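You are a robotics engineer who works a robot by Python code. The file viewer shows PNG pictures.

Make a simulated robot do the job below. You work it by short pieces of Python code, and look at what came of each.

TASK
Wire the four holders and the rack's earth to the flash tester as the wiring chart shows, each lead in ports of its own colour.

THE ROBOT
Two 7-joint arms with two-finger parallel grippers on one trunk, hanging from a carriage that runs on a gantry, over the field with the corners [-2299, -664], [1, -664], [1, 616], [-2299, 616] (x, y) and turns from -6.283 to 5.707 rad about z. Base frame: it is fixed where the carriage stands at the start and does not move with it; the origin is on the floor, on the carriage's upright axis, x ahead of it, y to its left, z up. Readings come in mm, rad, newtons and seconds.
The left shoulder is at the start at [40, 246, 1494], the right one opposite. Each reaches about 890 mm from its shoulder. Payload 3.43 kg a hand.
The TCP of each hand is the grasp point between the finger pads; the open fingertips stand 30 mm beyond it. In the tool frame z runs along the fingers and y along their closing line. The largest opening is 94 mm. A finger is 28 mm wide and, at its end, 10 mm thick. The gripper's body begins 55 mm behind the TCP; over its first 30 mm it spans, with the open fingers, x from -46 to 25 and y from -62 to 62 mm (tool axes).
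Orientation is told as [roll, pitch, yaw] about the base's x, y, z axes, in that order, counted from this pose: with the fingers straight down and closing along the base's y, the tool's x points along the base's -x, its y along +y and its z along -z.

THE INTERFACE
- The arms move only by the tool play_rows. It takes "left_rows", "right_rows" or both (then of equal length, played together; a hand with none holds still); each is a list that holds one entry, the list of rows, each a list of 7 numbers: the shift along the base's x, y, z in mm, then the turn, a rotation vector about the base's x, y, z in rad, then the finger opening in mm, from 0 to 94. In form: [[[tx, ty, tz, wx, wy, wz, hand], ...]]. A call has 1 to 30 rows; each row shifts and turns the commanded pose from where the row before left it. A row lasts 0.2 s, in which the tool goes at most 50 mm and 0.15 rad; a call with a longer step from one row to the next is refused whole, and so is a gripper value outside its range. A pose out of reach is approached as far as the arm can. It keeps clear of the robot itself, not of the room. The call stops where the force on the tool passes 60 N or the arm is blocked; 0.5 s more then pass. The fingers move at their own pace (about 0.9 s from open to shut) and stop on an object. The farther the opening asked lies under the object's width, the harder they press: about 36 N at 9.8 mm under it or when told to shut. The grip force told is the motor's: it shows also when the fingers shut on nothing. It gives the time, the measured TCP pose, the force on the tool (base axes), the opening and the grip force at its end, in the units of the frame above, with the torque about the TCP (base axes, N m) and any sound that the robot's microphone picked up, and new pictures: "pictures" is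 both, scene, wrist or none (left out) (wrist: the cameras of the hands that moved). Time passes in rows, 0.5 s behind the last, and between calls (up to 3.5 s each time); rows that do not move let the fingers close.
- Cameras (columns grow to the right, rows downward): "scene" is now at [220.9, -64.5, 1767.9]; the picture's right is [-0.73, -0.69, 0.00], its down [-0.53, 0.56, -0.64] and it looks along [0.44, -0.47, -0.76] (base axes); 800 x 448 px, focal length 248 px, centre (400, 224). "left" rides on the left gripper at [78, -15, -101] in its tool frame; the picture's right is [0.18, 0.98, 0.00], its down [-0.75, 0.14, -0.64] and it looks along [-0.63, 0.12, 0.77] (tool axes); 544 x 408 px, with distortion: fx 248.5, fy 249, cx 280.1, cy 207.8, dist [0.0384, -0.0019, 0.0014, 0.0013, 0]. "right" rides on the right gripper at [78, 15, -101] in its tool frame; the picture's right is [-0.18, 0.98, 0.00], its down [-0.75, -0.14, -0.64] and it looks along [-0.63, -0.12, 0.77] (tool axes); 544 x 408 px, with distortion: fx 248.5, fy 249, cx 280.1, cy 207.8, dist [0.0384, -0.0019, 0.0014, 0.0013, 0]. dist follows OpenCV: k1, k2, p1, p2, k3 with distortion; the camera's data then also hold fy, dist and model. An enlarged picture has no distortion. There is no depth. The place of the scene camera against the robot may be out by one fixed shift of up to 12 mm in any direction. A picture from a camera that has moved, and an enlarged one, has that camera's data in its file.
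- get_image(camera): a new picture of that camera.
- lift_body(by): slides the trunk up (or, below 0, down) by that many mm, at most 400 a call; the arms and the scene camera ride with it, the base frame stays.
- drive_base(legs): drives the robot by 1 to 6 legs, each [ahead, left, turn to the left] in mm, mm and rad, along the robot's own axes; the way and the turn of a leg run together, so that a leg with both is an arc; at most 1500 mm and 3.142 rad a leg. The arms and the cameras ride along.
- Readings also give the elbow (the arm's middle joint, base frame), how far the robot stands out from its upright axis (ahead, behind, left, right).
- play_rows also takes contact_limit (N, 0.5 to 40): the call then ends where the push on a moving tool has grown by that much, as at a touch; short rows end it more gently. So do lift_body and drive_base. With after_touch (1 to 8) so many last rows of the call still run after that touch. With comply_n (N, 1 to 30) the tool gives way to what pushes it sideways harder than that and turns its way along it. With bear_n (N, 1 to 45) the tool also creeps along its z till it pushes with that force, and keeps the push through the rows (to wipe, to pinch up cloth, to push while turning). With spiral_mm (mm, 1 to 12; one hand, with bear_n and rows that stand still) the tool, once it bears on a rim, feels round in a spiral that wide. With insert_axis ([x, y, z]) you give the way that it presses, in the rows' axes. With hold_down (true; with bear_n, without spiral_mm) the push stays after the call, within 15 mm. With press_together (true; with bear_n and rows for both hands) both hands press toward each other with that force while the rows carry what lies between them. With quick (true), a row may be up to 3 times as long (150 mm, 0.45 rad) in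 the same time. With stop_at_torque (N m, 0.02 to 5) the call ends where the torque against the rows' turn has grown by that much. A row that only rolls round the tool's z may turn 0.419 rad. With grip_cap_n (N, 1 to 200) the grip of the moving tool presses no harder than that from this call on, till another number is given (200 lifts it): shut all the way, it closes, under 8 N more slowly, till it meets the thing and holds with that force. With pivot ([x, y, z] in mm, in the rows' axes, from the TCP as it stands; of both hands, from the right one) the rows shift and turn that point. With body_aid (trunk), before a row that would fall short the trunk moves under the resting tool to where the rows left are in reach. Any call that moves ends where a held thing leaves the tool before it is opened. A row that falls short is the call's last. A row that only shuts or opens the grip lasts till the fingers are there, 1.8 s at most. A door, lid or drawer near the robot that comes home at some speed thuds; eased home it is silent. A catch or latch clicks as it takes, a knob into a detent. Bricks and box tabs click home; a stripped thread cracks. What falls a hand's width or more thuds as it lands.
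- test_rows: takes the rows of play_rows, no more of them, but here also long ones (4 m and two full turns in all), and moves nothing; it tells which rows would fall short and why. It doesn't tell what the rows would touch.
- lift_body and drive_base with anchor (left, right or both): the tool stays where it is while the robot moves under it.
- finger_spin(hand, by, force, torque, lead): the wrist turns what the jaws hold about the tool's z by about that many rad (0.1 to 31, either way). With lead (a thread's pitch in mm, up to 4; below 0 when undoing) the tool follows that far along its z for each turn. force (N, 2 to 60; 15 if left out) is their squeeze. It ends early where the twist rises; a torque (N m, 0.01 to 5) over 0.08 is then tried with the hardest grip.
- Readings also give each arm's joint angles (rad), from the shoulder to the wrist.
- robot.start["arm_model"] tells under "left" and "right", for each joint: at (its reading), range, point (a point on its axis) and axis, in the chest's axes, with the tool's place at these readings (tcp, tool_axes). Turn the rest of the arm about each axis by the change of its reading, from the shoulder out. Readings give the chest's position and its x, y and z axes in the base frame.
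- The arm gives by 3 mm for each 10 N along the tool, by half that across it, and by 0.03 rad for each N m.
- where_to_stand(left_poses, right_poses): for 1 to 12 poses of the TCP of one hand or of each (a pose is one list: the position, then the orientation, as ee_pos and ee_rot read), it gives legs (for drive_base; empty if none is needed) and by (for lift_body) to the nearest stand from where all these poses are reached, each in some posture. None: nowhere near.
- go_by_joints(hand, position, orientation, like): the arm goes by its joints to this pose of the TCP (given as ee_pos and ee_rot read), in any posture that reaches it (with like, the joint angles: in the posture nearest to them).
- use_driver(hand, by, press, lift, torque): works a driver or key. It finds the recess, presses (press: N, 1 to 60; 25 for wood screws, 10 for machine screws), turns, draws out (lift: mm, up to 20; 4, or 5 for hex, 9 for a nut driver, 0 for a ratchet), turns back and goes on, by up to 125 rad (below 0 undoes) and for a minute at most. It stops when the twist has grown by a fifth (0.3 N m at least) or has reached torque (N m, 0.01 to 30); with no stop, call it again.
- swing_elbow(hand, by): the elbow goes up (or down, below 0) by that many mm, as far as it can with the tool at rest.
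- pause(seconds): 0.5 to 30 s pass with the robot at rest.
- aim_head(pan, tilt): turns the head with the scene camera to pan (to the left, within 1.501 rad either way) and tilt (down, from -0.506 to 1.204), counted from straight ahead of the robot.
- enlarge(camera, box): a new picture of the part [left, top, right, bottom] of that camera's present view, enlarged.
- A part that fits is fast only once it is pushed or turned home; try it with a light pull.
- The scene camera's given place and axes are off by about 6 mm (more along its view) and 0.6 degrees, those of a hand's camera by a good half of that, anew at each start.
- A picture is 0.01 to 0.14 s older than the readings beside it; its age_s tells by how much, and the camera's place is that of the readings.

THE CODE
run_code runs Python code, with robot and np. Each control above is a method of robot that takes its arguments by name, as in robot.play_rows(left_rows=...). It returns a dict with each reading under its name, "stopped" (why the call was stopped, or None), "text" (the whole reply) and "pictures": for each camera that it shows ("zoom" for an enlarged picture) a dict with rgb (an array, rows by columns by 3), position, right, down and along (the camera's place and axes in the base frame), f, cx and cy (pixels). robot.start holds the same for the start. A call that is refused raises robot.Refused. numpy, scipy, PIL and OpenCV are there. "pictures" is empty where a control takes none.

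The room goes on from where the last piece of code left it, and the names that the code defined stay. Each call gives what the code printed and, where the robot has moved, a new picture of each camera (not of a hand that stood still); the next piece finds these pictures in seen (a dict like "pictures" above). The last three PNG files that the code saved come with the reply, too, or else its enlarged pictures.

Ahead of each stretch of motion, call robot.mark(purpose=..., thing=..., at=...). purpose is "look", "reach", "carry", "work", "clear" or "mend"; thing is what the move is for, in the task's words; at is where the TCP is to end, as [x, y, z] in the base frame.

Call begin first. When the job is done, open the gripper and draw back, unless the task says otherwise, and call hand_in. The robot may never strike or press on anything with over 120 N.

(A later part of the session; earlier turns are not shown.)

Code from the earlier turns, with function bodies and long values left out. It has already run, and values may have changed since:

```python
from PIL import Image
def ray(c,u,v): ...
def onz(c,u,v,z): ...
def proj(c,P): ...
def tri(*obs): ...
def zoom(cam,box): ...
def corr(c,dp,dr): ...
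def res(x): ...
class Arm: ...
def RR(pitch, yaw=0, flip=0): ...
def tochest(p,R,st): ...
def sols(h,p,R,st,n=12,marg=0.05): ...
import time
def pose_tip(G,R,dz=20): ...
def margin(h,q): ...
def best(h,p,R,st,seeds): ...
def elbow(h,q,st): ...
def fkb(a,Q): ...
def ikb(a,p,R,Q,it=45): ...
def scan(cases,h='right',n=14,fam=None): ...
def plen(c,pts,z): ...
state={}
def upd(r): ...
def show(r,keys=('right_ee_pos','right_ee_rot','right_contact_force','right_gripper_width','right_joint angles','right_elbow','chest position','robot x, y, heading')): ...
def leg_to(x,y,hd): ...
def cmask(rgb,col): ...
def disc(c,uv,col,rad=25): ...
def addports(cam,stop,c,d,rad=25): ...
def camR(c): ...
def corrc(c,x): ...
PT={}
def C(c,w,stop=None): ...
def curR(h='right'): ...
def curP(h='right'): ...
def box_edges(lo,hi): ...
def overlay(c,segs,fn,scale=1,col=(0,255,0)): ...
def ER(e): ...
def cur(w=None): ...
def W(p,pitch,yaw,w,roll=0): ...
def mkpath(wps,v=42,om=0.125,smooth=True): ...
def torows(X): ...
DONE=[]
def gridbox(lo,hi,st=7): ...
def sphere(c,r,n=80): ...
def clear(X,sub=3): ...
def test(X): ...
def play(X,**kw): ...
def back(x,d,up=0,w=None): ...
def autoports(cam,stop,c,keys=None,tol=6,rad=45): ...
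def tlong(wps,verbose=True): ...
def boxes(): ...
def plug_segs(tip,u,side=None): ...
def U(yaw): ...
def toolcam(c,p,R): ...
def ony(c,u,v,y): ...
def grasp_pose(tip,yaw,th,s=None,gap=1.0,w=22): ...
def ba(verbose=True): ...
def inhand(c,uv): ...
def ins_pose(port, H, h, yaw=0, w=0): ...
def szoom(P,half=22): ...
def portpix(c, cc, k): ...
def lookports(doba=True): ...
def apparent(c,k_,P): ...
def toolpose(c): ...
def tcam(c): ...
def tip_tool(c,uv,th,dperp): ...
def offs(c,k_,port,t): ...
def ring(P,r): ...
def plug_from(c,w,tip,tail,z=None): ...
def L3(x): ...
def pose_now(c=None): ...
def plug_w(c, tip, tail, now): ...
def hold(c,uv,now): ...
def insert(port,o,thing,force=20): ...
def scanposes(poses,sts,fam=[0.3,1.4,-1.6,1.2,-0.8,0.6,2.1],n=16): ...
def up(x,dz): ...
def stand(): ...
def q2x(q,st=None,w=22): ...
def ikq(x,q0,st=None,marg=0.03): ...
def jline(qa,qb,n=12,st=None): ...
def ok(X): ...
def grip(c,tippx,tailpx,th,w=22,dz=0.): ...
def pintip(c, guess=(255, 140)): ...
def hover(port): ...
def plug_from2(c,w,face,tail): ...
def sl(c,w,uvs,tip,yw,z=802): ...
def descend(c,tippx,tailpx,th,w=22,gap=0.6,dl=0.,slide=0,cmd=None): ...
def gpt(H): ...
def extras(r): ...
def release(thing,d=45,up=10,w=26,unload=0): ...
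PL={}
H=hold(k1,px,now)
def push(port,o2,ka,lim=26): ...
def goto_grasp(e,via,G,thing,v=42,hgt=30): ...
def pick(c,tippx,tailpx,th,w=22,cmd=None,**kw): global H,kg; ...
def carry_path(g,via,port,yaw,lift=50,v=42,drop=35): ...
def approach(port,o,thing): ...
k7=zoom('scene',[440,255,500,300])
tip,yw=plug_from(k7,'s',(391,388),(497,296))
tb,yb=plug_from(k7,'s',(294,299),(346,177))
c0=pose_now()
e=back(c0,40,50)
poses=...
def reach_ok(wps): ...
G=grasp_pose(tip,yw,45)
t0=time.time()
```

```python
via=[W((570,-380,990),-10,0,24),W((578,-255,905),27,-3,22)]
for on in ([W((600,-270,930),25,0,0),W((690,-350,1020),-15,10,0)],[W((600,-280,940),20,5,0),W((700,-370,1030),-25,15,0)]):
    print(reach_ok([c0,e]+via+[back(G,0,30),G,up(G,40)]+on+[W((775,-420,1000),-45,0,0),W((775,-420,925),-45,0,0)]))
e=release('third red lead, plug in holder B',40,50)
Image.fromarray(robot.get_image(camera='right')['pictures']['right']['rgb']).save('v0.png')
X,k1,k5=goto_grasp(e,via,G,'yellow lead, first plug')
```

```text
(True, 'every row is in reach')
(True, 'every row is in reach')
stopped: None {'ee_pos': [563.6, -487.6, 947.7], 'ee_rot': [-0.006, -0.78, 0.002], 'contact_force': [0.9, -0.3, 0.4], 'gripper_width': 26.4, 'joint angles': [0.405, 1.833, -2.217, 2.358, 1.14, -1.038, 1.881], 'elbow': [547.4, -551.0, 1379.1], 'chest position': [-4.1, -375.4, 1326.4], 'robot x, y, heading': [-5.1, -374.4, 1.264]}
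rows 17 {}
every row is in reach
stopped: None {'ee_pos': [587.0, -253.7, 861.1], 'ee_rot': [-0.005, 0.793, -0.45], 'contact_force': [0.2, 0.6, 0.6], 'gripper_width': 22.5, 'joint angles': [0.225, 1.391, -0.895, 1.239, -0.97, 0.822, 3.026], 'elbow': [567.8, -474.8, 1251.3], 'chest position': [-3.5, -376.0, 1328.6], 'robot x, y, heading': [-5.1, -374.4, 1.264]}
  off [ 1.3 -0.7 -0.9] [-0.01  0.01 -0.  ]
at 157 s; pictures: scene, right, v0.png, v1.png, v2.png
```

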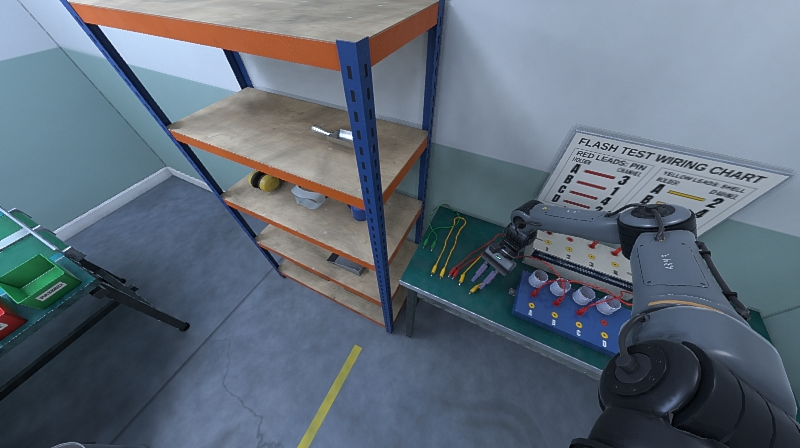

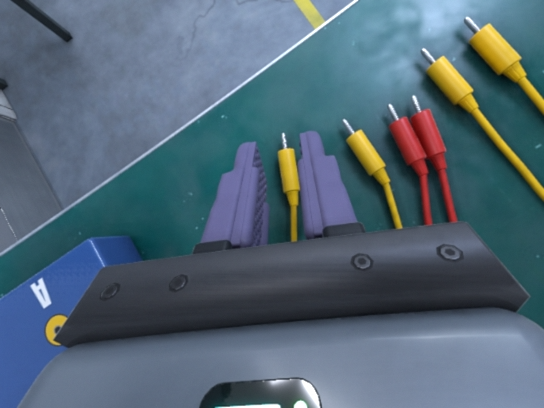

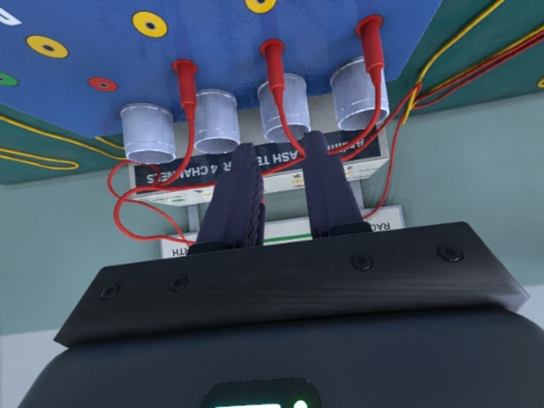

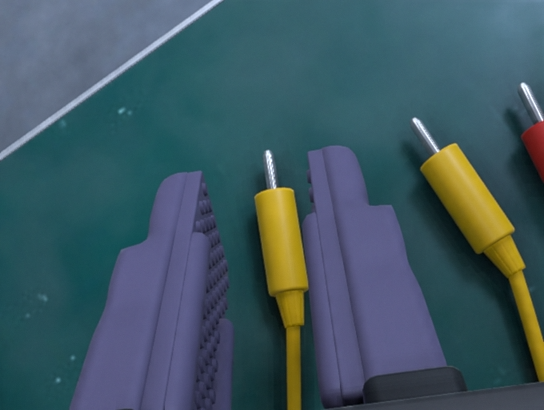

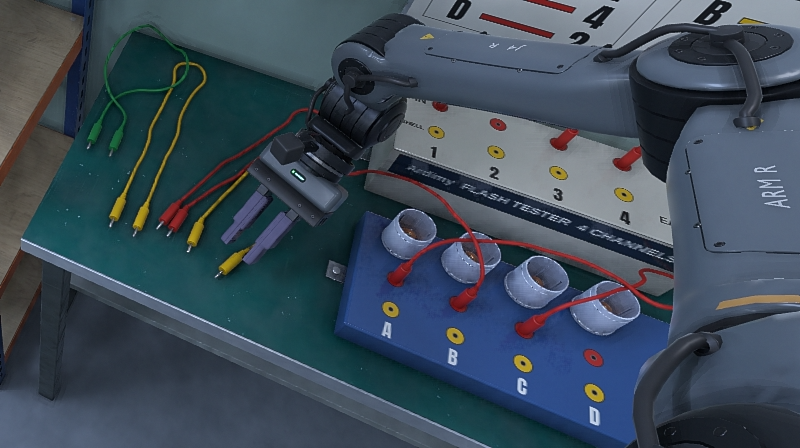

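```python
g=pick(k1,(267,151),(294,326),45,cmd=X[-1])
X,E=carry_path(g,[W((600,-275,935),22,2,0),W((700,-360,1025),-25,10,0)],'y1',0,lift=40)
```

```text
tip [ 541.9 -232.8  806.7] len 52.9 yaw -24.6
every row is in reach {('fing', 'bench'): 0.6}
stopped: None {'ee_pos': [586.7, -252.7, 831.2], 'ee_rot': [-0.002, 0.79, -0.432], 'contact_force': [-0.9, 0.2, -0.4], 'gripper_width': 22.5, 'joint angles': [0.314, 1.29, -0.972, 1.098, -1.045, 0.808, 2.911], 'elbow': [560.2, -456.4, 1224.3], 'chest position': [-3.5, -376.1, 1328.6], 'robot x, y, heading': [-5.1, -374.4, 1.264]}
  off [ 0.7  0.3 -0.4] [-0.    0.01 -0.  ]
left over [-0.9  0.8  0. ] force [-0.9, 0.2, -0.4]
stopped: None {'ee_pos': [585.3, -251.6, 832.1], 'ee_rot': [-0.004, 0.79, -0.433], 'contact_force': [-0.4, -0.7, 0.0], 'gripper_width': 10.5, 'joint angles': [0.307, 1.292, -0.967, 1.107, -1.04, 0.805, 2.92], 'elbow': [561.3, -459.7, 1222.8], 'chest position': [-3.4, -376.1, 1328.6], 'robot x, y, heading': [-5.1, -374.4, 1.264]}
t [16.3  0.4 52.7] s 23.7 th 45.2
end {('fing', 'tester'): 4.0}
test: every row is in reach
rows 21 clear {('fing', 'bench'): 1.2}
at 159 s; pictures: scene, right, v1.png, v2.png
```

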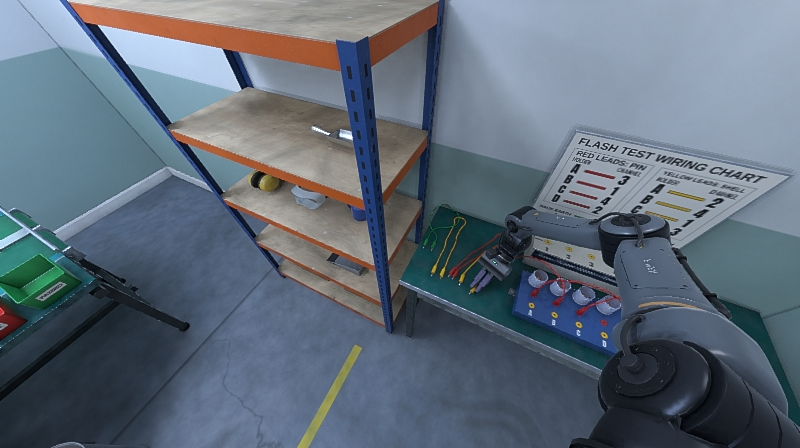

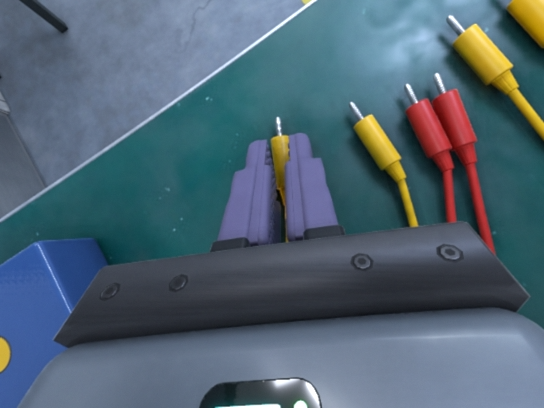

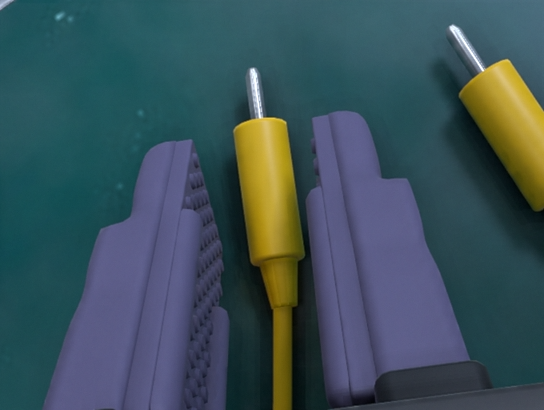

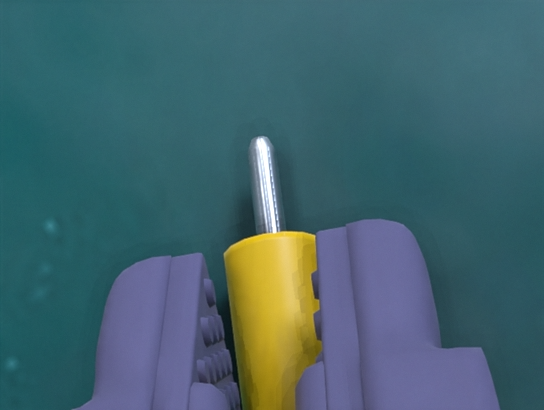

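```python
robot.mark(purpose='carry',thing='yellow lead, plug for tester channel 1',at=L3(E))
r=play(X);o,k5=hover('y1')
```

```text
stopped: None {'ee_pos': [772.5, -421.0, 955.4], 'ee_rot': [-0.006, -0.777, 0.009], 'contact_force': [0.5, 0.6, 0.2], 'gripper_width': 10.5, 'joint angles': [0.396, 1.965, -1.499, 1.895, -0.183, -0.658, 2.733], 'elbow': [540.8, -545.7, 1418.1], 'chest position': [-4.4, -376.8, 1321.0], 'robot x, y, heading': [-5.1, -374.4, 1.264]}
  off [-1.5 -1.3 -0. ] [-0.01  0.01  0.01]
ports seen {'r2': ([-2.7, 0.3], 1.01), 'y1': ([-3.7, 0.8], 1.04), 'y2': ([-3.2, 0.5], 1.05), 'y3': ([-3.0, 0.5], 1.04)}
[ 0.84 -0.11 -0.08  0.02  0.43  0.06] offset [ 0.99  1.33 -6.24] tip px [260.5  187.02]
at 164 s; pictures: scene, right, v0.png, v1.png
```

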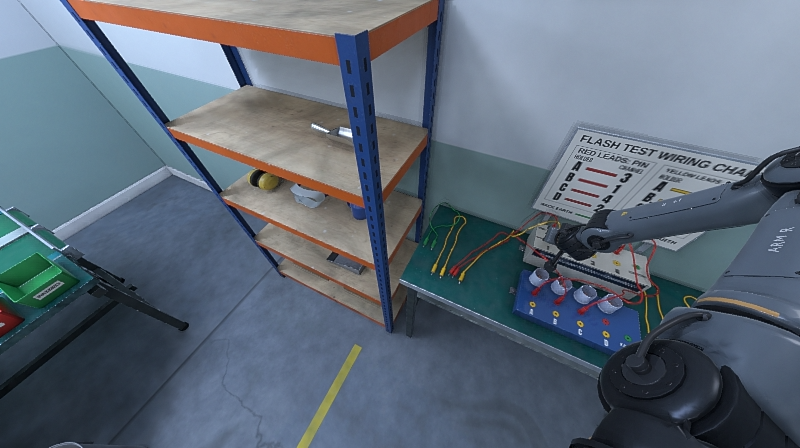

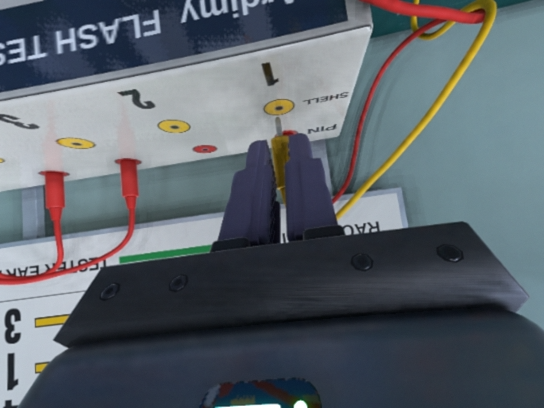

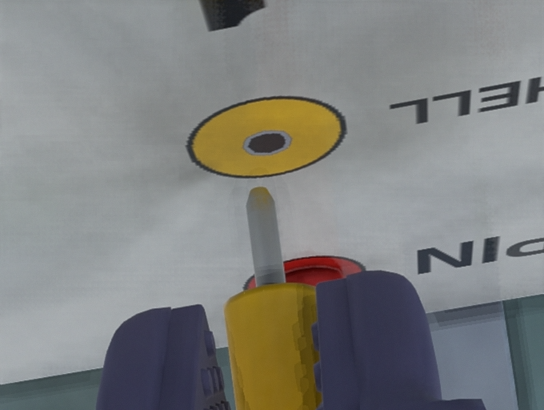

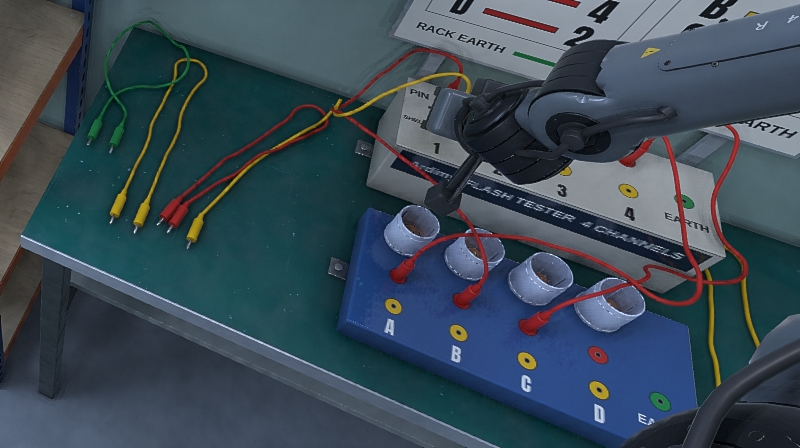

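```python
o2,ka=approach('y1',o,'yellow lead, plug into tester channel 1')
if np.linalg.norm(o2[:2])<1.2: r=push('y1',o2,ka)
k6=zoom('scene',[440,200,550,305]);k7=zoom('scene',[430,252,490,292]);Image.fromarray(k6['rgb']).save('v1.png');Image.fromarray(k7['rgb']).save('v2.png')
```

```text
stopped: None {'ee_pos': [773.9, -420.0, 951.5], 'ee_rot': [-0.004, -0.777, 0.009], 'contact_force': [-0.1, 0.4, 0.6], 'gripper_width': 10.5, 'joint angles': [0.394, 1.951, -1.503, 1.883, -0.178, -0.66, 2.731], 'elbow': [543.9, -544.3, 1411.3], 'chest position': [-4.3, -376.8, 1321.0], 'robot x, y, heading': [-5.1, -374.4, 1.264]}
ports seen {'r2': ([0.1, 1.5], 1.0), 'y1': ([0.4, 2.5], 1.04), 'y2': ([0.3, 1.8], 1.04), 'y3': ([0.2, 1.4], 1.02)}
offset now [-0.1  0.7 -1.8]
stopped: stopped in row 12 (right hand): the force on the tool changed by as much as was asked; the commanded pose now lies on the row's line, as far along as the tool got {'ee_pos': [777.0, -419.3, 939.0], 'ee_rot': [-0.005, -0.801, 0.004], 'contact_force': [1.3, -0.5, 2.4], 'gripper_width': 10.5, 'joint angles': [0.389, 1.911, -1.515, 1.855, -0.15, -0.693, 2.726], 'elbow': [546.1, -539.9, 1400.5], 'chest position': [-4.0, -376.8, 1320.8], 'robot x, y, heading': [-5.1, -374.4, 1.264]}
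[]
tip - port [ 3.7  0.6 -9.5]
at 167 s; pictures: scene, right, v0.png, v1.png, v2.png
```

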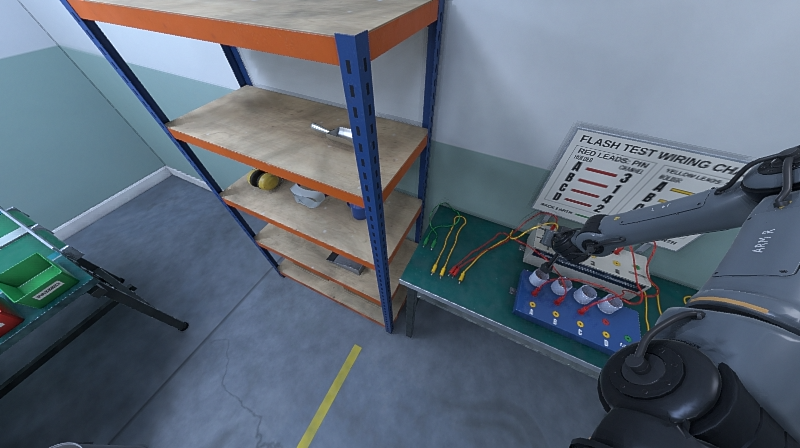

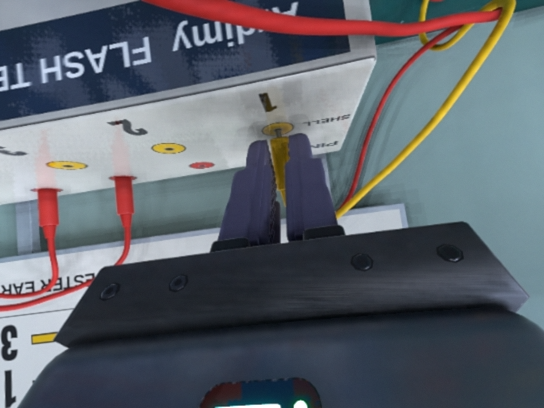

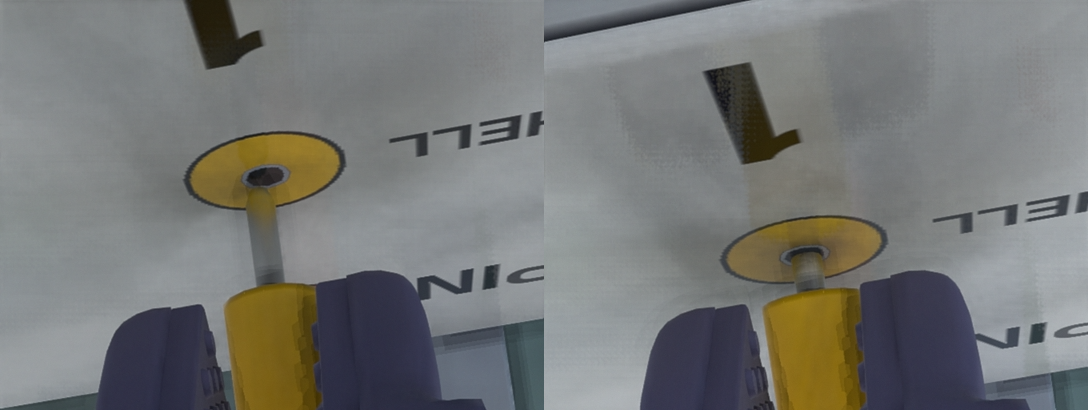

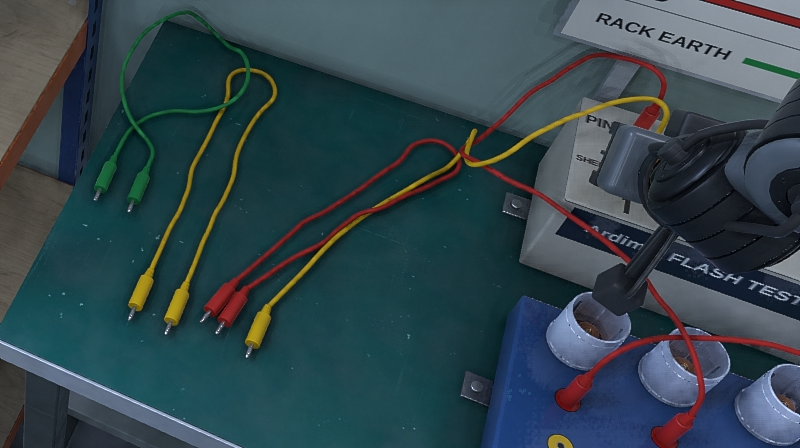

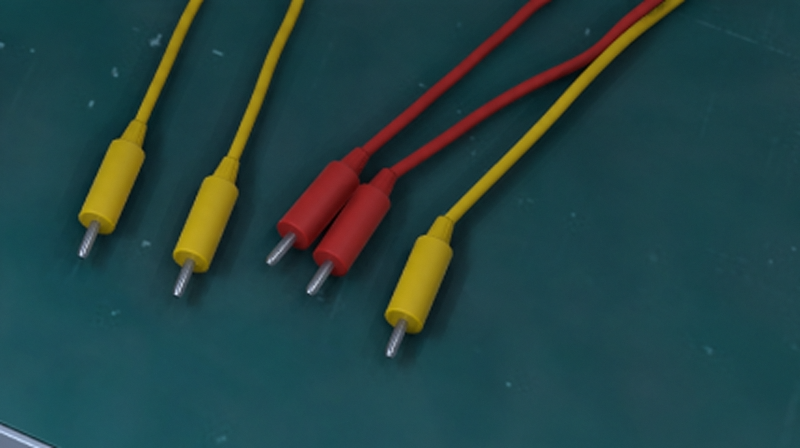

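```python
def repush(port,thing,lim=28,bias=-0.4):
    k_,pc=lookports();o=offs(pc,k_,port,gpt(H));print('grip offset',o.round(1));fw=U(np.degrees(state['right_ee_rot'][2]))
    left=-o[2]-23.6;robot.mark(purpose='mend',thing=thing,at=L3(curP()+[o[0],o[1],-left]))
    d=o[:2]+bias*fw[:2]
    rows=[[d[0]/2,d[1]/2,0,0,0,0,0]]*2+[[0,0,-2,0,0,0,0]]*int(np.ceil((left+lim*0.55)/2))
    r=play(rows,contact_limit=lim);extras(r)
    kb=zoom('right',[240,80,320,160]);p=pose_now(kb);print('grip - port',(p[:3]+ER(p[3:6])@gpt(H)-PT[port]).round(1));Image.fromarray(kb['rgb']).save('v0.png');return r
r=repush('y1','yellow lead, plug into tester channel 1')
```

```text
ports seen {'r2': ([-1.2, -2.6], 1.0), 'y2': ([-2.2, -3.5], 1.04), 'y3': ([-3.3, -3.4], 0.99)}
grip offset [ -3.5  -0.9 -28.1]
stopped: stopped in row 12 (right hand): the force on the tool changed by as much as was asked; the commanded pose now lies on the row's line, as far along as the tool got {'ee_pos': [773.7, -417.8, 931.0], 'ee_rot': [0.003, -0.82, -0.001], 'contact_force': [3.6, -0.9, -0.5], 'gripper_width': 10.5, 'joint angles': [0.379, 1.89, -1.531, 1.857, -0.113, -0.735, 2.721], 'elbow': [549.8, -539.4, 1390.4], 'chest position': [-3.7, -377.2, 1320.9], 'robot x, y, heading': [-5.0, -374.4, 1.264]}
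['heard: snap']
grip - port [ 0.   1.6 20.7]
at 170 s; pictures: scene, right, v0.png
```

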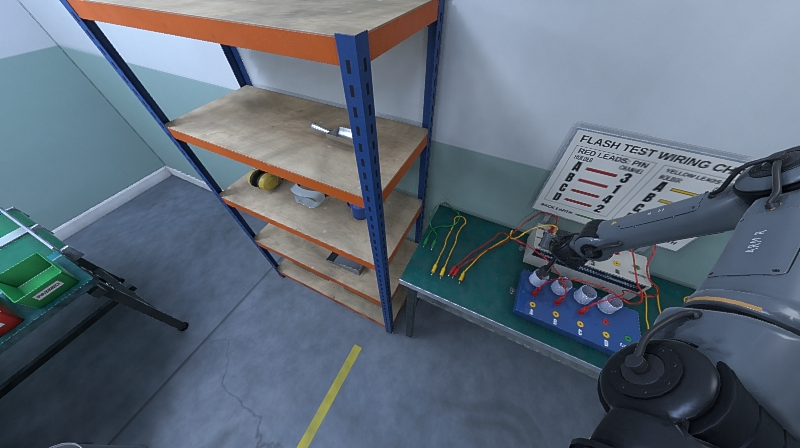

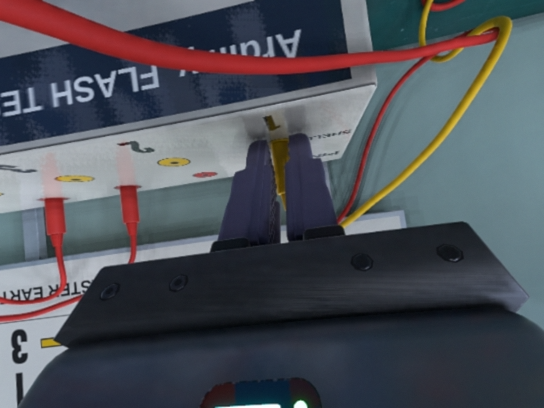

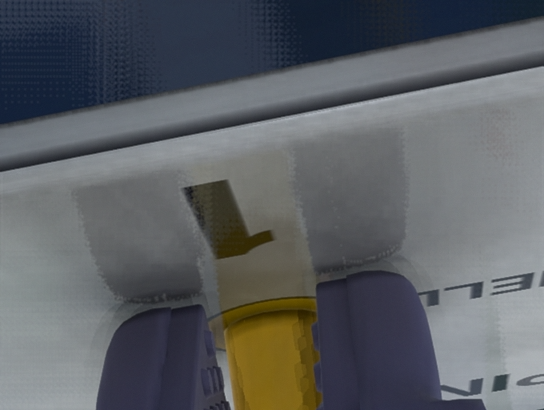

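```python
DONE.append('y1')
tip,yw=plug_from(k7,'s',(388,357),(449,219));sl(k7,'s',[(310,294),(330,262),(375,200),(391,171)],tip,yw,z=806.7)
G=grasp_pose(tip,yw,45,w=21)
c0=pose_now();via=[W((660,-330,1020),-10,10,24),W((605,-210,925),30,8,21)]
print(reach_ok([c0,back(c0,40,40)]+via+[back(G,0,30),G,up(G,40),W((580,-300,960),15,5,0),W((555,-480,1000),-30,-5,0),W((552,-550,950),-45,-12,0),W((552,-550,860),-45,-12,0)]))
```

```text
tip [ 558.7 -190.1  806.7] len 54.6 yaw -3.0
[(-5.3, 29.0), (8.2, 27.6), (36.0, 23.1), (48.5, 22.4)]
(False, 'right hand would fall short: row 9, 10 (row 9: joint 2, 3 at its end (1 is at the shoulder); short by 12.0 mm and 0.035 rad; another posture of the arm reaches the last pose; with body_aid the robot looks for a place from which the rows are in reach)')
at 170 s; pictures: scene
```

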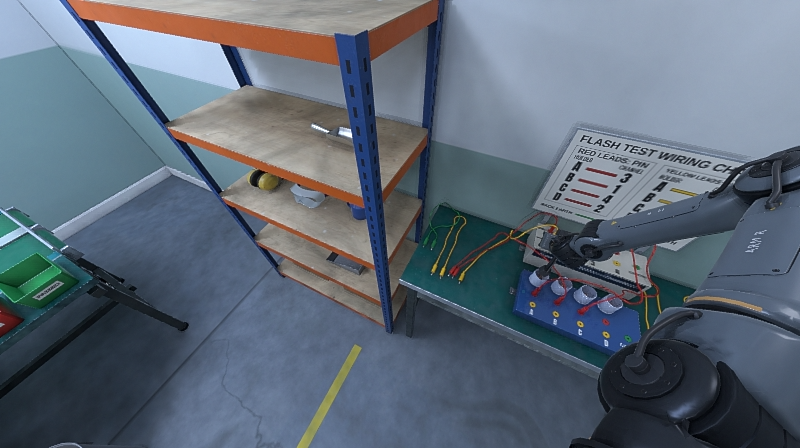

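```python
pre=[c0,back(c0,40,40)]+via+[back(G,0,30),G,up(G,40)]
for yy in (-25,-12,0):
  for mids in ([W((580,-300,950),15,5,0),W((560,-470,960),-25,yy,0)],[W((570,-280,930),0,5,0),W((550,-400,940),-40,yy,0)],[W((590,-330,960),20,0,0),W((570,-500,960),0,yy,0)]):
    I=ins_pose('yC',H,7,yy);o_,t_=reach_ok(pre+mids+[up(I,25),up(I,-35)]);print(yy,'OK' if o_ else t_[28:110])
```

```text
-25  row 8, 9 (row 8: joint 5, 7 at its end (1 is at the shoulder); short by 103.0 mm 
-25  row 8, 9 (row 8: joint 5, 7 at its end (1 is at the shoulder); short by 108.0 mm 
-25 OK
-12 OK
-12  row 8, 9 (row 8: joint 5, 7 at its end (1 is at the shoulder); short by 99.0 mm a
-12 OK
0 OK
0 OK
0  row 9, 10 (row 9: joint 2, 3 at its end (1 is at the shoulder); short by 12.0 mm
at 170 s; pictures: scene
```

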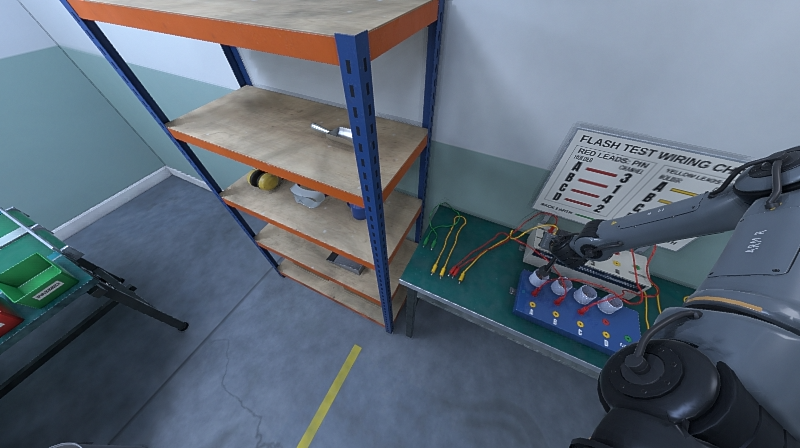

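```python
e=release('yellow lead, plug in tester channel 1',40,40)
Image.fromarray(robot.get_image(camera='right')['pictures']['right']['rgb']).save('v0.png')
G=grasp_pose(tip,yw,45,w=19.5);G0=G.copy();G0[:3]-=8*U(yw)
X,k1,k5=goto_grasp(e,via,G0,'yellow lead, other plug')
```

```text
stopped: None {'ee_pos': [744.0, -418.9, 997.4], 'ee_rot': [0.005, -0.82, -0.001], 'contact_force': [0.2, -0.3, 0.9], 'gripper_width': 25.4, 'joint angles': [0.417, 2.086, -1.482, 2.068, -0.22, -0.745, 2.763], 'elbow': [524.8, -556.8, 1448.8], 'chest position': [-4.2, -377.3, 1321.3], 'robot x, y, heading': [-5.1, -374.4, 1.264]}
rows 16 {}
every row is in reach
stopped: None {'ee_pos': [598.7, -194.7, 863.8], 'ee_rot': [0.003, 0.794, -0.051], 'contact_force': [-0.2, -0.4, -1.5], 'gripper_width': 20.0, 'joint angles': [1.121, 0.942, -1.981, 0.621, -1.438, 1.112, 2.344], 'elbow': [546.5, -306.6, 1213.2], 'chest position': [-4.3, -375.1, 1322.3], 'robot x, y, heading': [-5.1, -374.4, 1.264]}
  off [-0.4 -2.5  1.8] [0.   0.01 0.  ]
at 176 s; pictures: scene, right, v0.png, v1.png, v2.png
```

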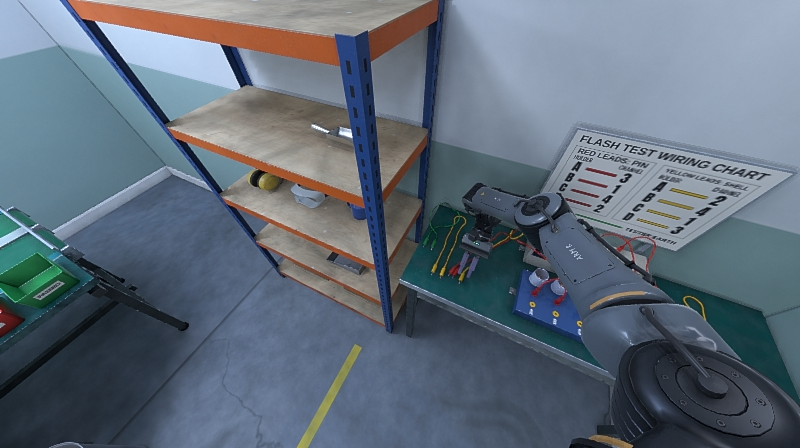

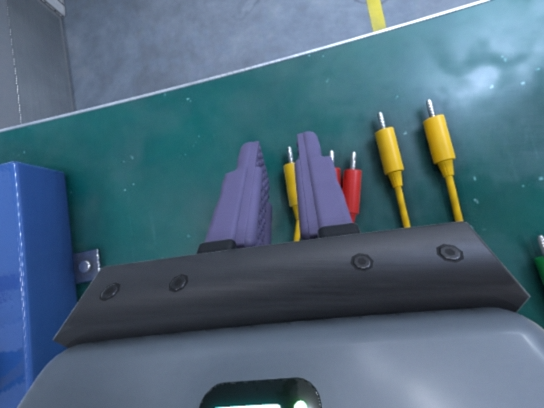

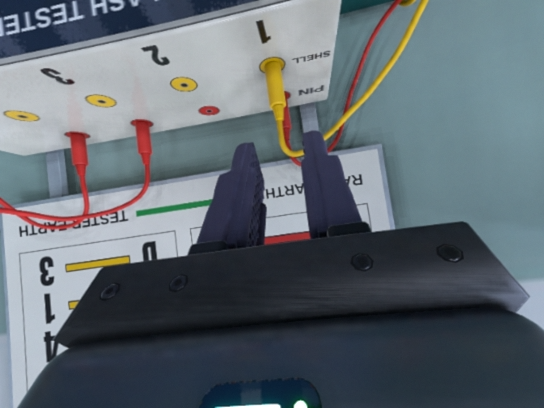

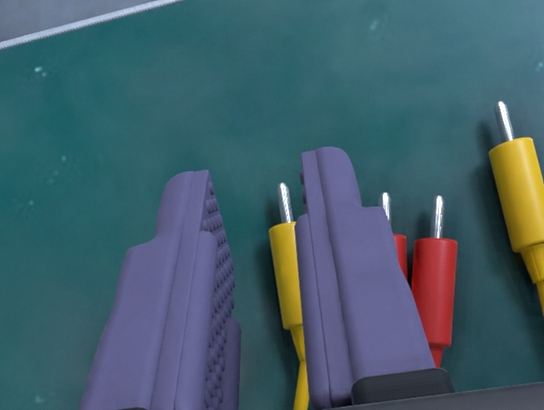

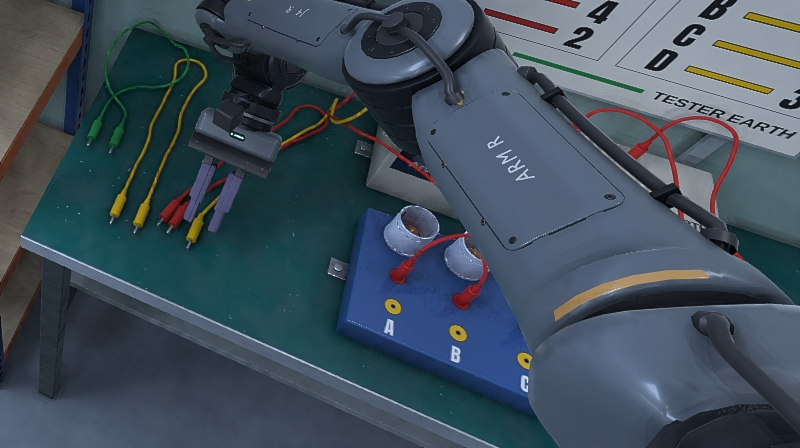

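```python
G,k1=descend(k1,(283,184),(307,360),45,w=19.5,gap=0.8,dl=-1.2,slide=8,cmd=X[-1]);now=pose_now(k1);print(now-G)
```

```text
tip [ 559.7 -188.2  806.7] len 53.0 yaw -3.2
every row is in reach {('fing', 'bench'): 0.8}
stopped: None {'ee_pos': [604.9, -191.5, 831.1], 'ee_rot': [-0.004, 0.785, -0.054], 'contact_force': [0.0, 0.6, 0.0], 'gripper_width': 20.0, 'joint angles': [1.101, 0.871, -2.169, 0.564, -1.185, 1.272, 2.515], 'elbow': [532.5, -290.4, 1198.7], 'chest position': [-3.3, -376.3, 1320.7], 'robot x, y, heading': [-5.1, -374.4, 1.264]}
  off [-3.2  0.6 -0.7] [-0. -0.  0.]
[-3.23  1.05 -0.59 -0.   -0.    0.    0.5 ]
at 178 s; pictures: scene, right, 415_zoom.png
```

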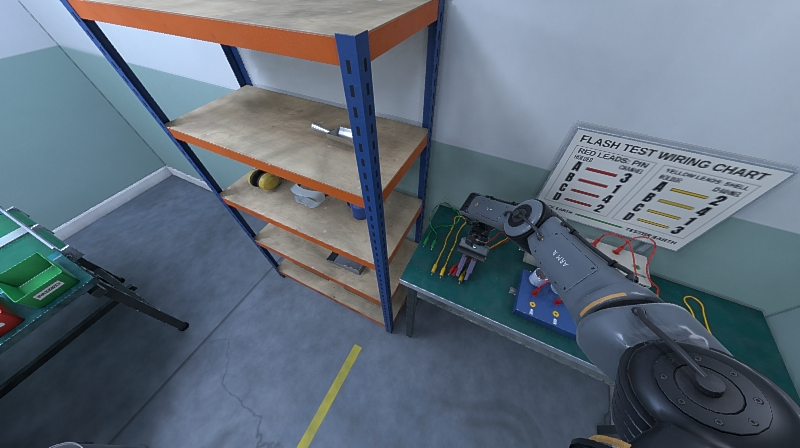

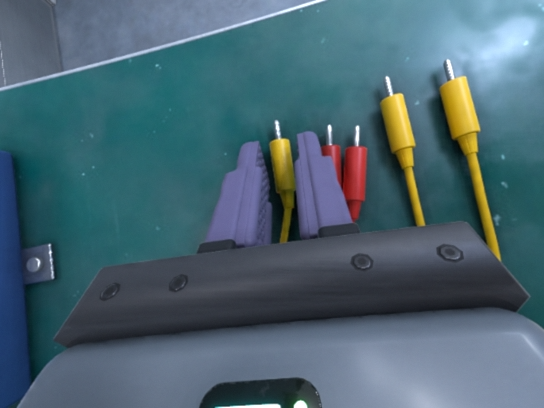

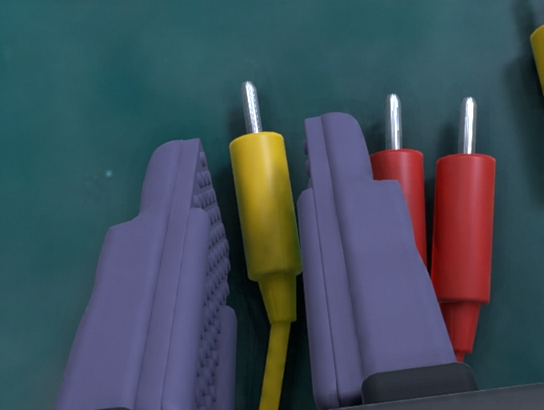

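```python
k1,now=grip(k1,(247.5,82),(284,322),45,w=19.5);px=pintip(k1);H=hold(k1,px,now);g=now.copy();g[6]=0
X,E=carry_path(g,[W((580,-300,950),15,5,0),W((560,-470,962),-25,-8,0)],'yC',-8,lift=40,v=38,drop=25)
I=ins_pose('yC',H,7,-8);print(reach_ok([g,up(g,40),W((580,-300,950),15,5,0),W((560,-470,962),-25,-8,0),up(I,25),up(I,-35)]))
```

```text
tip [ 558.8 -189.5  806.7] len 53.3 yaw -2.0
corr [ 2.38 -0.19  0.39  0.01  0.    0.02 -0.5 ]
stopped: None {'ee_pos': [607.4, -189.7, 830.8], 'ee_rot': [-0.005, 0.782, -0.036], 'contact_force': [0.5, -0.7, 0.0], 'gripper_width': 10.7, 'joint angles': [1.112, 0.853, -2.227, 0.55, -1.15, 1.314, 2.527], 'elbow': [533.1, -286.6, 1198.7], 'chest position': [-3.2, -376.2, 1320.7], 'robot x, y, heading': [-5.1, -374.4, 1.264]}
t [17.8  0.1 52.7] s 24.8 th 44.8
end {('fing', 'rack'): 4.9}
test: every row is in reach
rows 19 clear {('fing', 'bench'): 0.5}
(True, 'every row is in reach')
at 179 s; pictures: scene, right, 418_zoom.png
```

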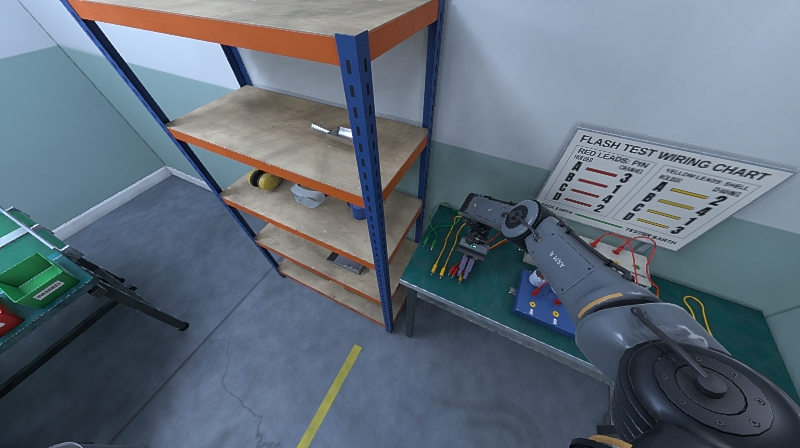

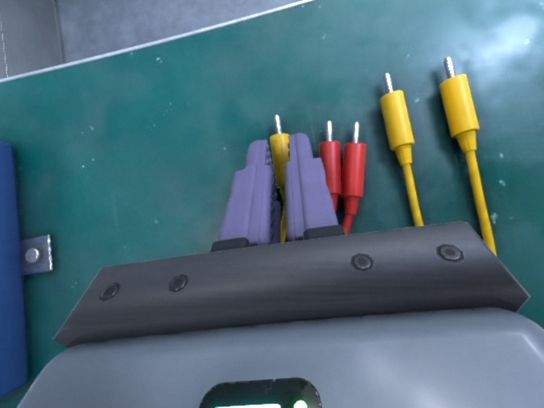

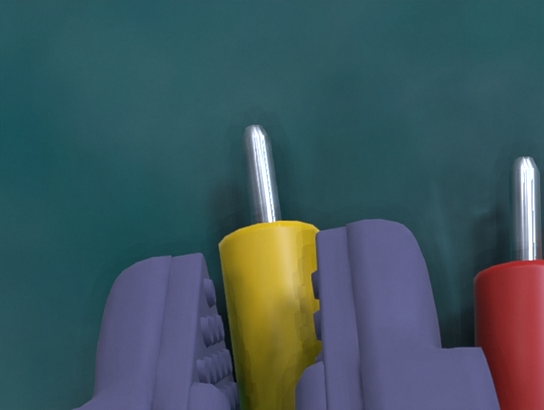

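```python
robot.mark(purpose='carry',thing='yellow lead, plug for holder C',at=L3(E))
r=play(X);o,k5=hover('yC')
```

```text
stopped: None {'ee_pos': [554.2, -551.3, 890.0], 'ee_rot': [0.005, -0.779, -0.14], 'contact_force': [0.5, 0.6, -0.4], 'gripper_width': 10.7, 'joint angles': [0.606, 1.653, -2.581, 2.166, 1.199, -1.084, 2.117], 'elbow': [560.1, -540.2, 1315.5], 'chest position': [-4.7, -375.4, 1323.2], 'robot x, y, heading': [-5.1, -374.4, 1.264]}
  off [ 1.9  0.7 -2.1] [ 0.01  0.01 -0.  ]
ports seen {'rD': ([0.0, 2.2], 0.97), 'yC': ([0.3, 2.7], 1.02), 'yD': ([0.2, 2.5], 1.01), 'gR': ([0.1, 2.4], 0.89), 'yB': ([-0.1, 2.7], 1.04)}
[-0.03 -0.59 -0.02  0.42 -0.04  0.36] offset [-2.54  0.35 -5.22] tip px [254.78 174.97]
at 185 s; pictures: scene, right, v0.png, v1.png
```

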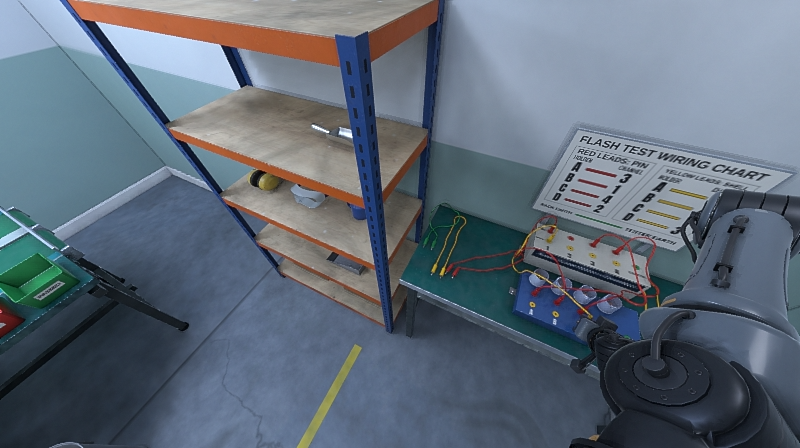

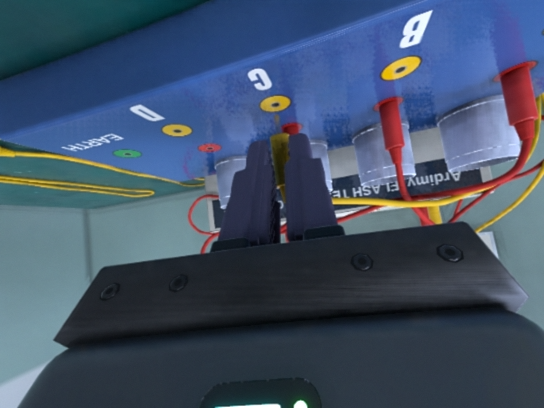

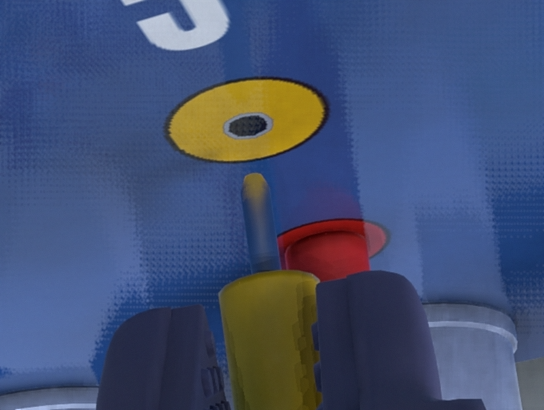

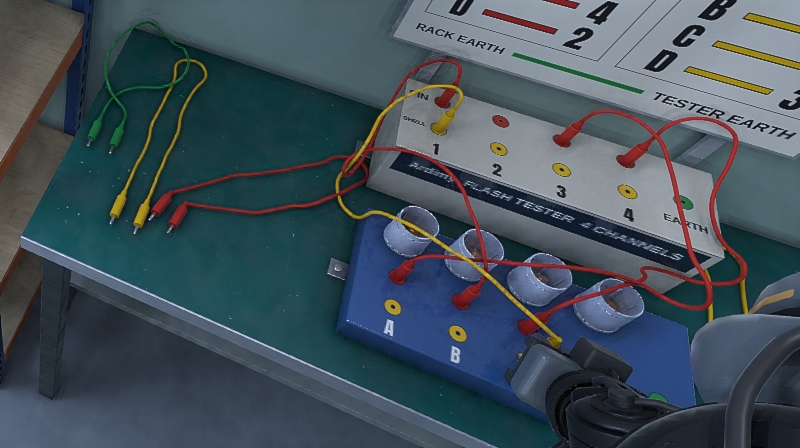

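```python
print(robot.test_rows(right_rows=[[[-2,0,-32,0,0,0,0]]])['text'])
def push(port,o2,ka,lim=24,bias=-0.6):
    n=int(np.ceil((-o2[2]+13.7+lim*0.5)/2.5));rows=[[0,0,-2.5,0,0,0,0] for i in range(n)];fw=U(np.degrees(state['right_ee_rot'][2]))
    rows[0][0],rows[0][1]=float(o2[0]),float(o2[1]);rows[0][2]=-1
    for i in(3,4,5): rows[i][0],rows[i][1]=float(fw[0]*bias/2),float(fw[1]*bias/2)
    r=play(rows,contact_limit=lim);extras(r)
    kb=zoom('right',[240,80,320,160]);p=pose_now(kb);print('tip - port',(p[:3]+ER(p[3:6])@H['t']-PT[port]).round(1))
    Image.fromarray(np.hstack([ka['rgb'],kb['rgb']])).save('v0.png');return r
o2,ka=approach('yC',o,'yellow lead, plug into holder C')
if np.linalg.norm(o2[:2])<1.2: r=push('yC',o2,ka)
k6=zoom('scene',[440,200,550,305]);k7=zoom('scene',[430,252,490,292]);Image.fromarray(k6['rgb']).save('v1.png');Image.fromarray(k7['rgb']).save('v2.png')
```

```text
every row is in reach
stopped: None {'ee_pos': [552.7, -551.8, 886.2], 'ee_rot': [0.007, -0.779, -0.142], 'contact_force': [0.1, 0.2, -0.3], 'gripper_width': 10.7, 'joint angles': [0.592, 1.63, -2.58, 2.159, 1.223, -1.094, 2.115], 'elbow': [556.9, -536.4, 1311.7], 'chest position': [-4.7, -375.4, 1323.1], 'robot x, y, heading': [-5.1, -374.4, 1.264]}
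ports seen {'rD': ([-2.2, 1.8], 0.98), 'yC': ([-2.0, 2.6], 1.04), 'yD': ([-2.8, 2.0], 1.0), 'gR': ([-2.9, 1.9], 0.89), 'yB': ([-1.7, 2.8], 1.04)}
offset now [-0.1  0.2 -2.2]
stopped: stopped in row 11 (right hand): the force on the tool changed by as much as was asked; the commanded pose now lies on the row's line, as far along as the tool got {'ee_pos': [553.3, -551.8, 871.9], 'ee_rot': [0.009, -0.791, -0.142], 'contact_force': [1.7, 0.5, -0.1], 'gripper_width': 10.7, 'joint angles': [0.552, 1.566, -2.564, 2.122, 1.267, -1.129, 2.129], 'elbow': [561.6, -525.8, 1289.3], 'chest position': [-4.1, -377.0, 1316.4], 'robot x, y, heading': [-5.1, -374.4, 1.264]}
['heard: snap']
tip - port [  1.3   0.8 -13.5]
at 188 s; pictures: scene, right, v0.png, v1.png, v2.png
```

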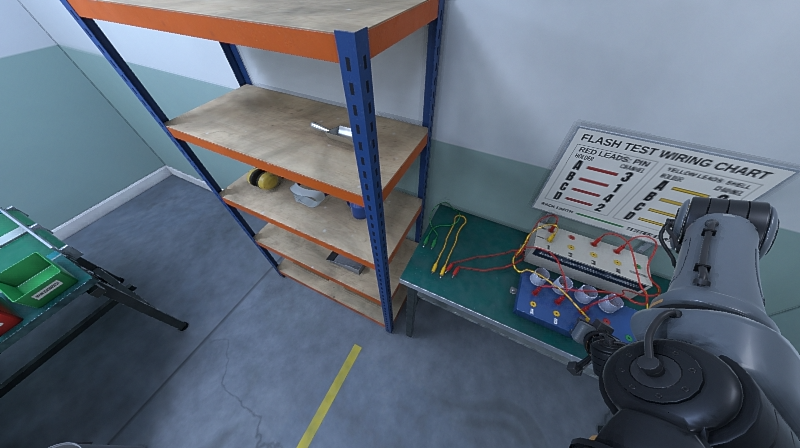

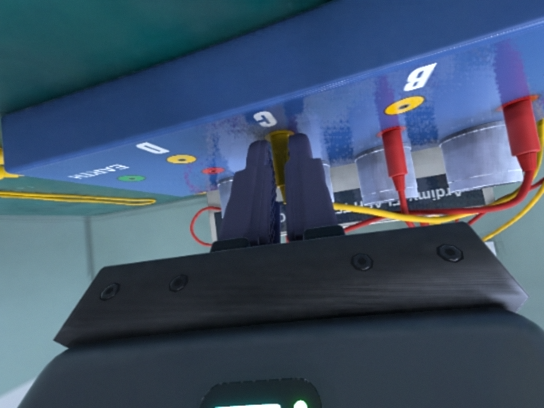

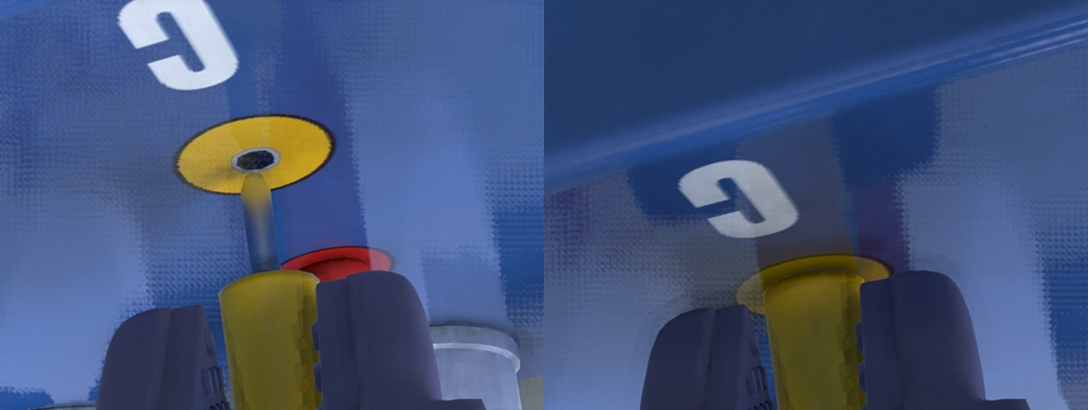

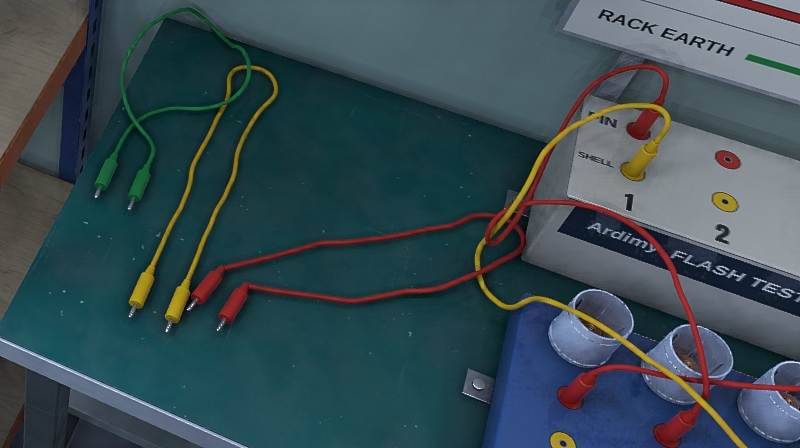

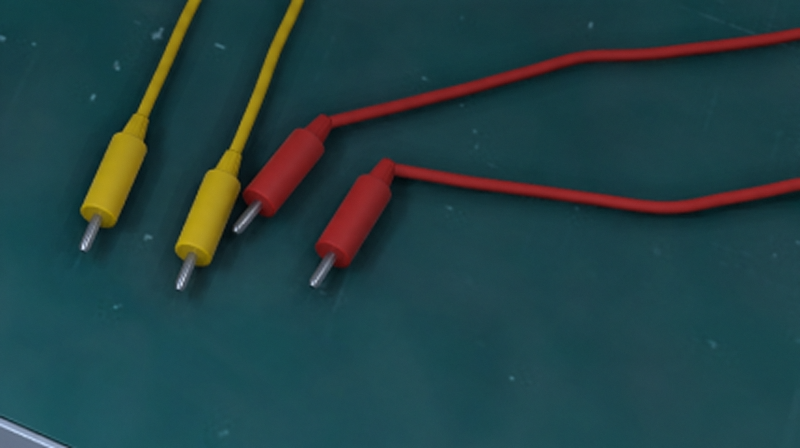

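```python
DONE.append('yC')
tip,yw=plug_from(k7,'s',(314,288),(389,161));sl(k7,'s',[(236,232),(262,200),(312,138),(327,118),(400,105)],tip,yw,z=806.7)
tb,yb=plug_from(k7,'s',(236,232),(327,118));sl(k7,'s',[(193,253),(222,180),(233,152),(255,100),(280,40)],tb,yb,z=806)
G=grasp_pose(tip,yw,45,w=21);c0=pose_now();e=back(c0,35,45)
for via in ([W((550,-420,970),-10,0,24),W((600,-200,915),27,3,21)],[W((560,-420,970),0,10,24),W((600,-220,915),30,10,21)],[W((540,-400,960),-30,10,24),W((590,-200,915),15,10,21)]):
    print(reach_ok([c0,e]+via+[back(G,0,30),G,up(G,40),W((630,-230,950),20,5,0),W((740,-400,1060),-30,10,0),W((820,-487,1020),-45,0,0),W((820,-487,925),-45,0,0)]))
```

```text
tip [ 568.7 -162.   806.7] len 54.3 yaw -7.6
[(-9.7, 29.3), (5.2, 27.7), (34.5, 24.5), (44.0, 23.8), (61.7, 6.0)]
tip [ 576.6 -133.4  806.7] len 54.0 yaw -13.6
[(-28.2, 6.5), (-0.4, 13.9), (10.5, 16.9), (31.5, 22.0), (56.4, 28.3)]
(False, 'right hand would fall short: row 1 (row 1: joint 3, 5 at its end (1 is at the shoulder); short by 26.0 mm and 0.017 rad; another posture of the arm reaches the last pose; with body_aid the robot looks for a place from which the rows are in reach)')
(False, 'right hand would fall short: row 1 (row 1: joint 3, 5 at its end (1 is at the shoulder); short by 26.0 mm and 0.017 rad; another posture of the arm reaches the last pose; with body_aid the robot looks for a place from which the rows are in reach)')
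(False, 'right hand would fall short: row 1 (row 1: joint 3, 5 at its end (1 is at the shoulder); short by 26.0 mm and 0.017 rad; another posture of the arm reaches the last pose; with body_aid the robot looks for a place from which the rows are in reach)')
at 188 s; pictures: scene
```

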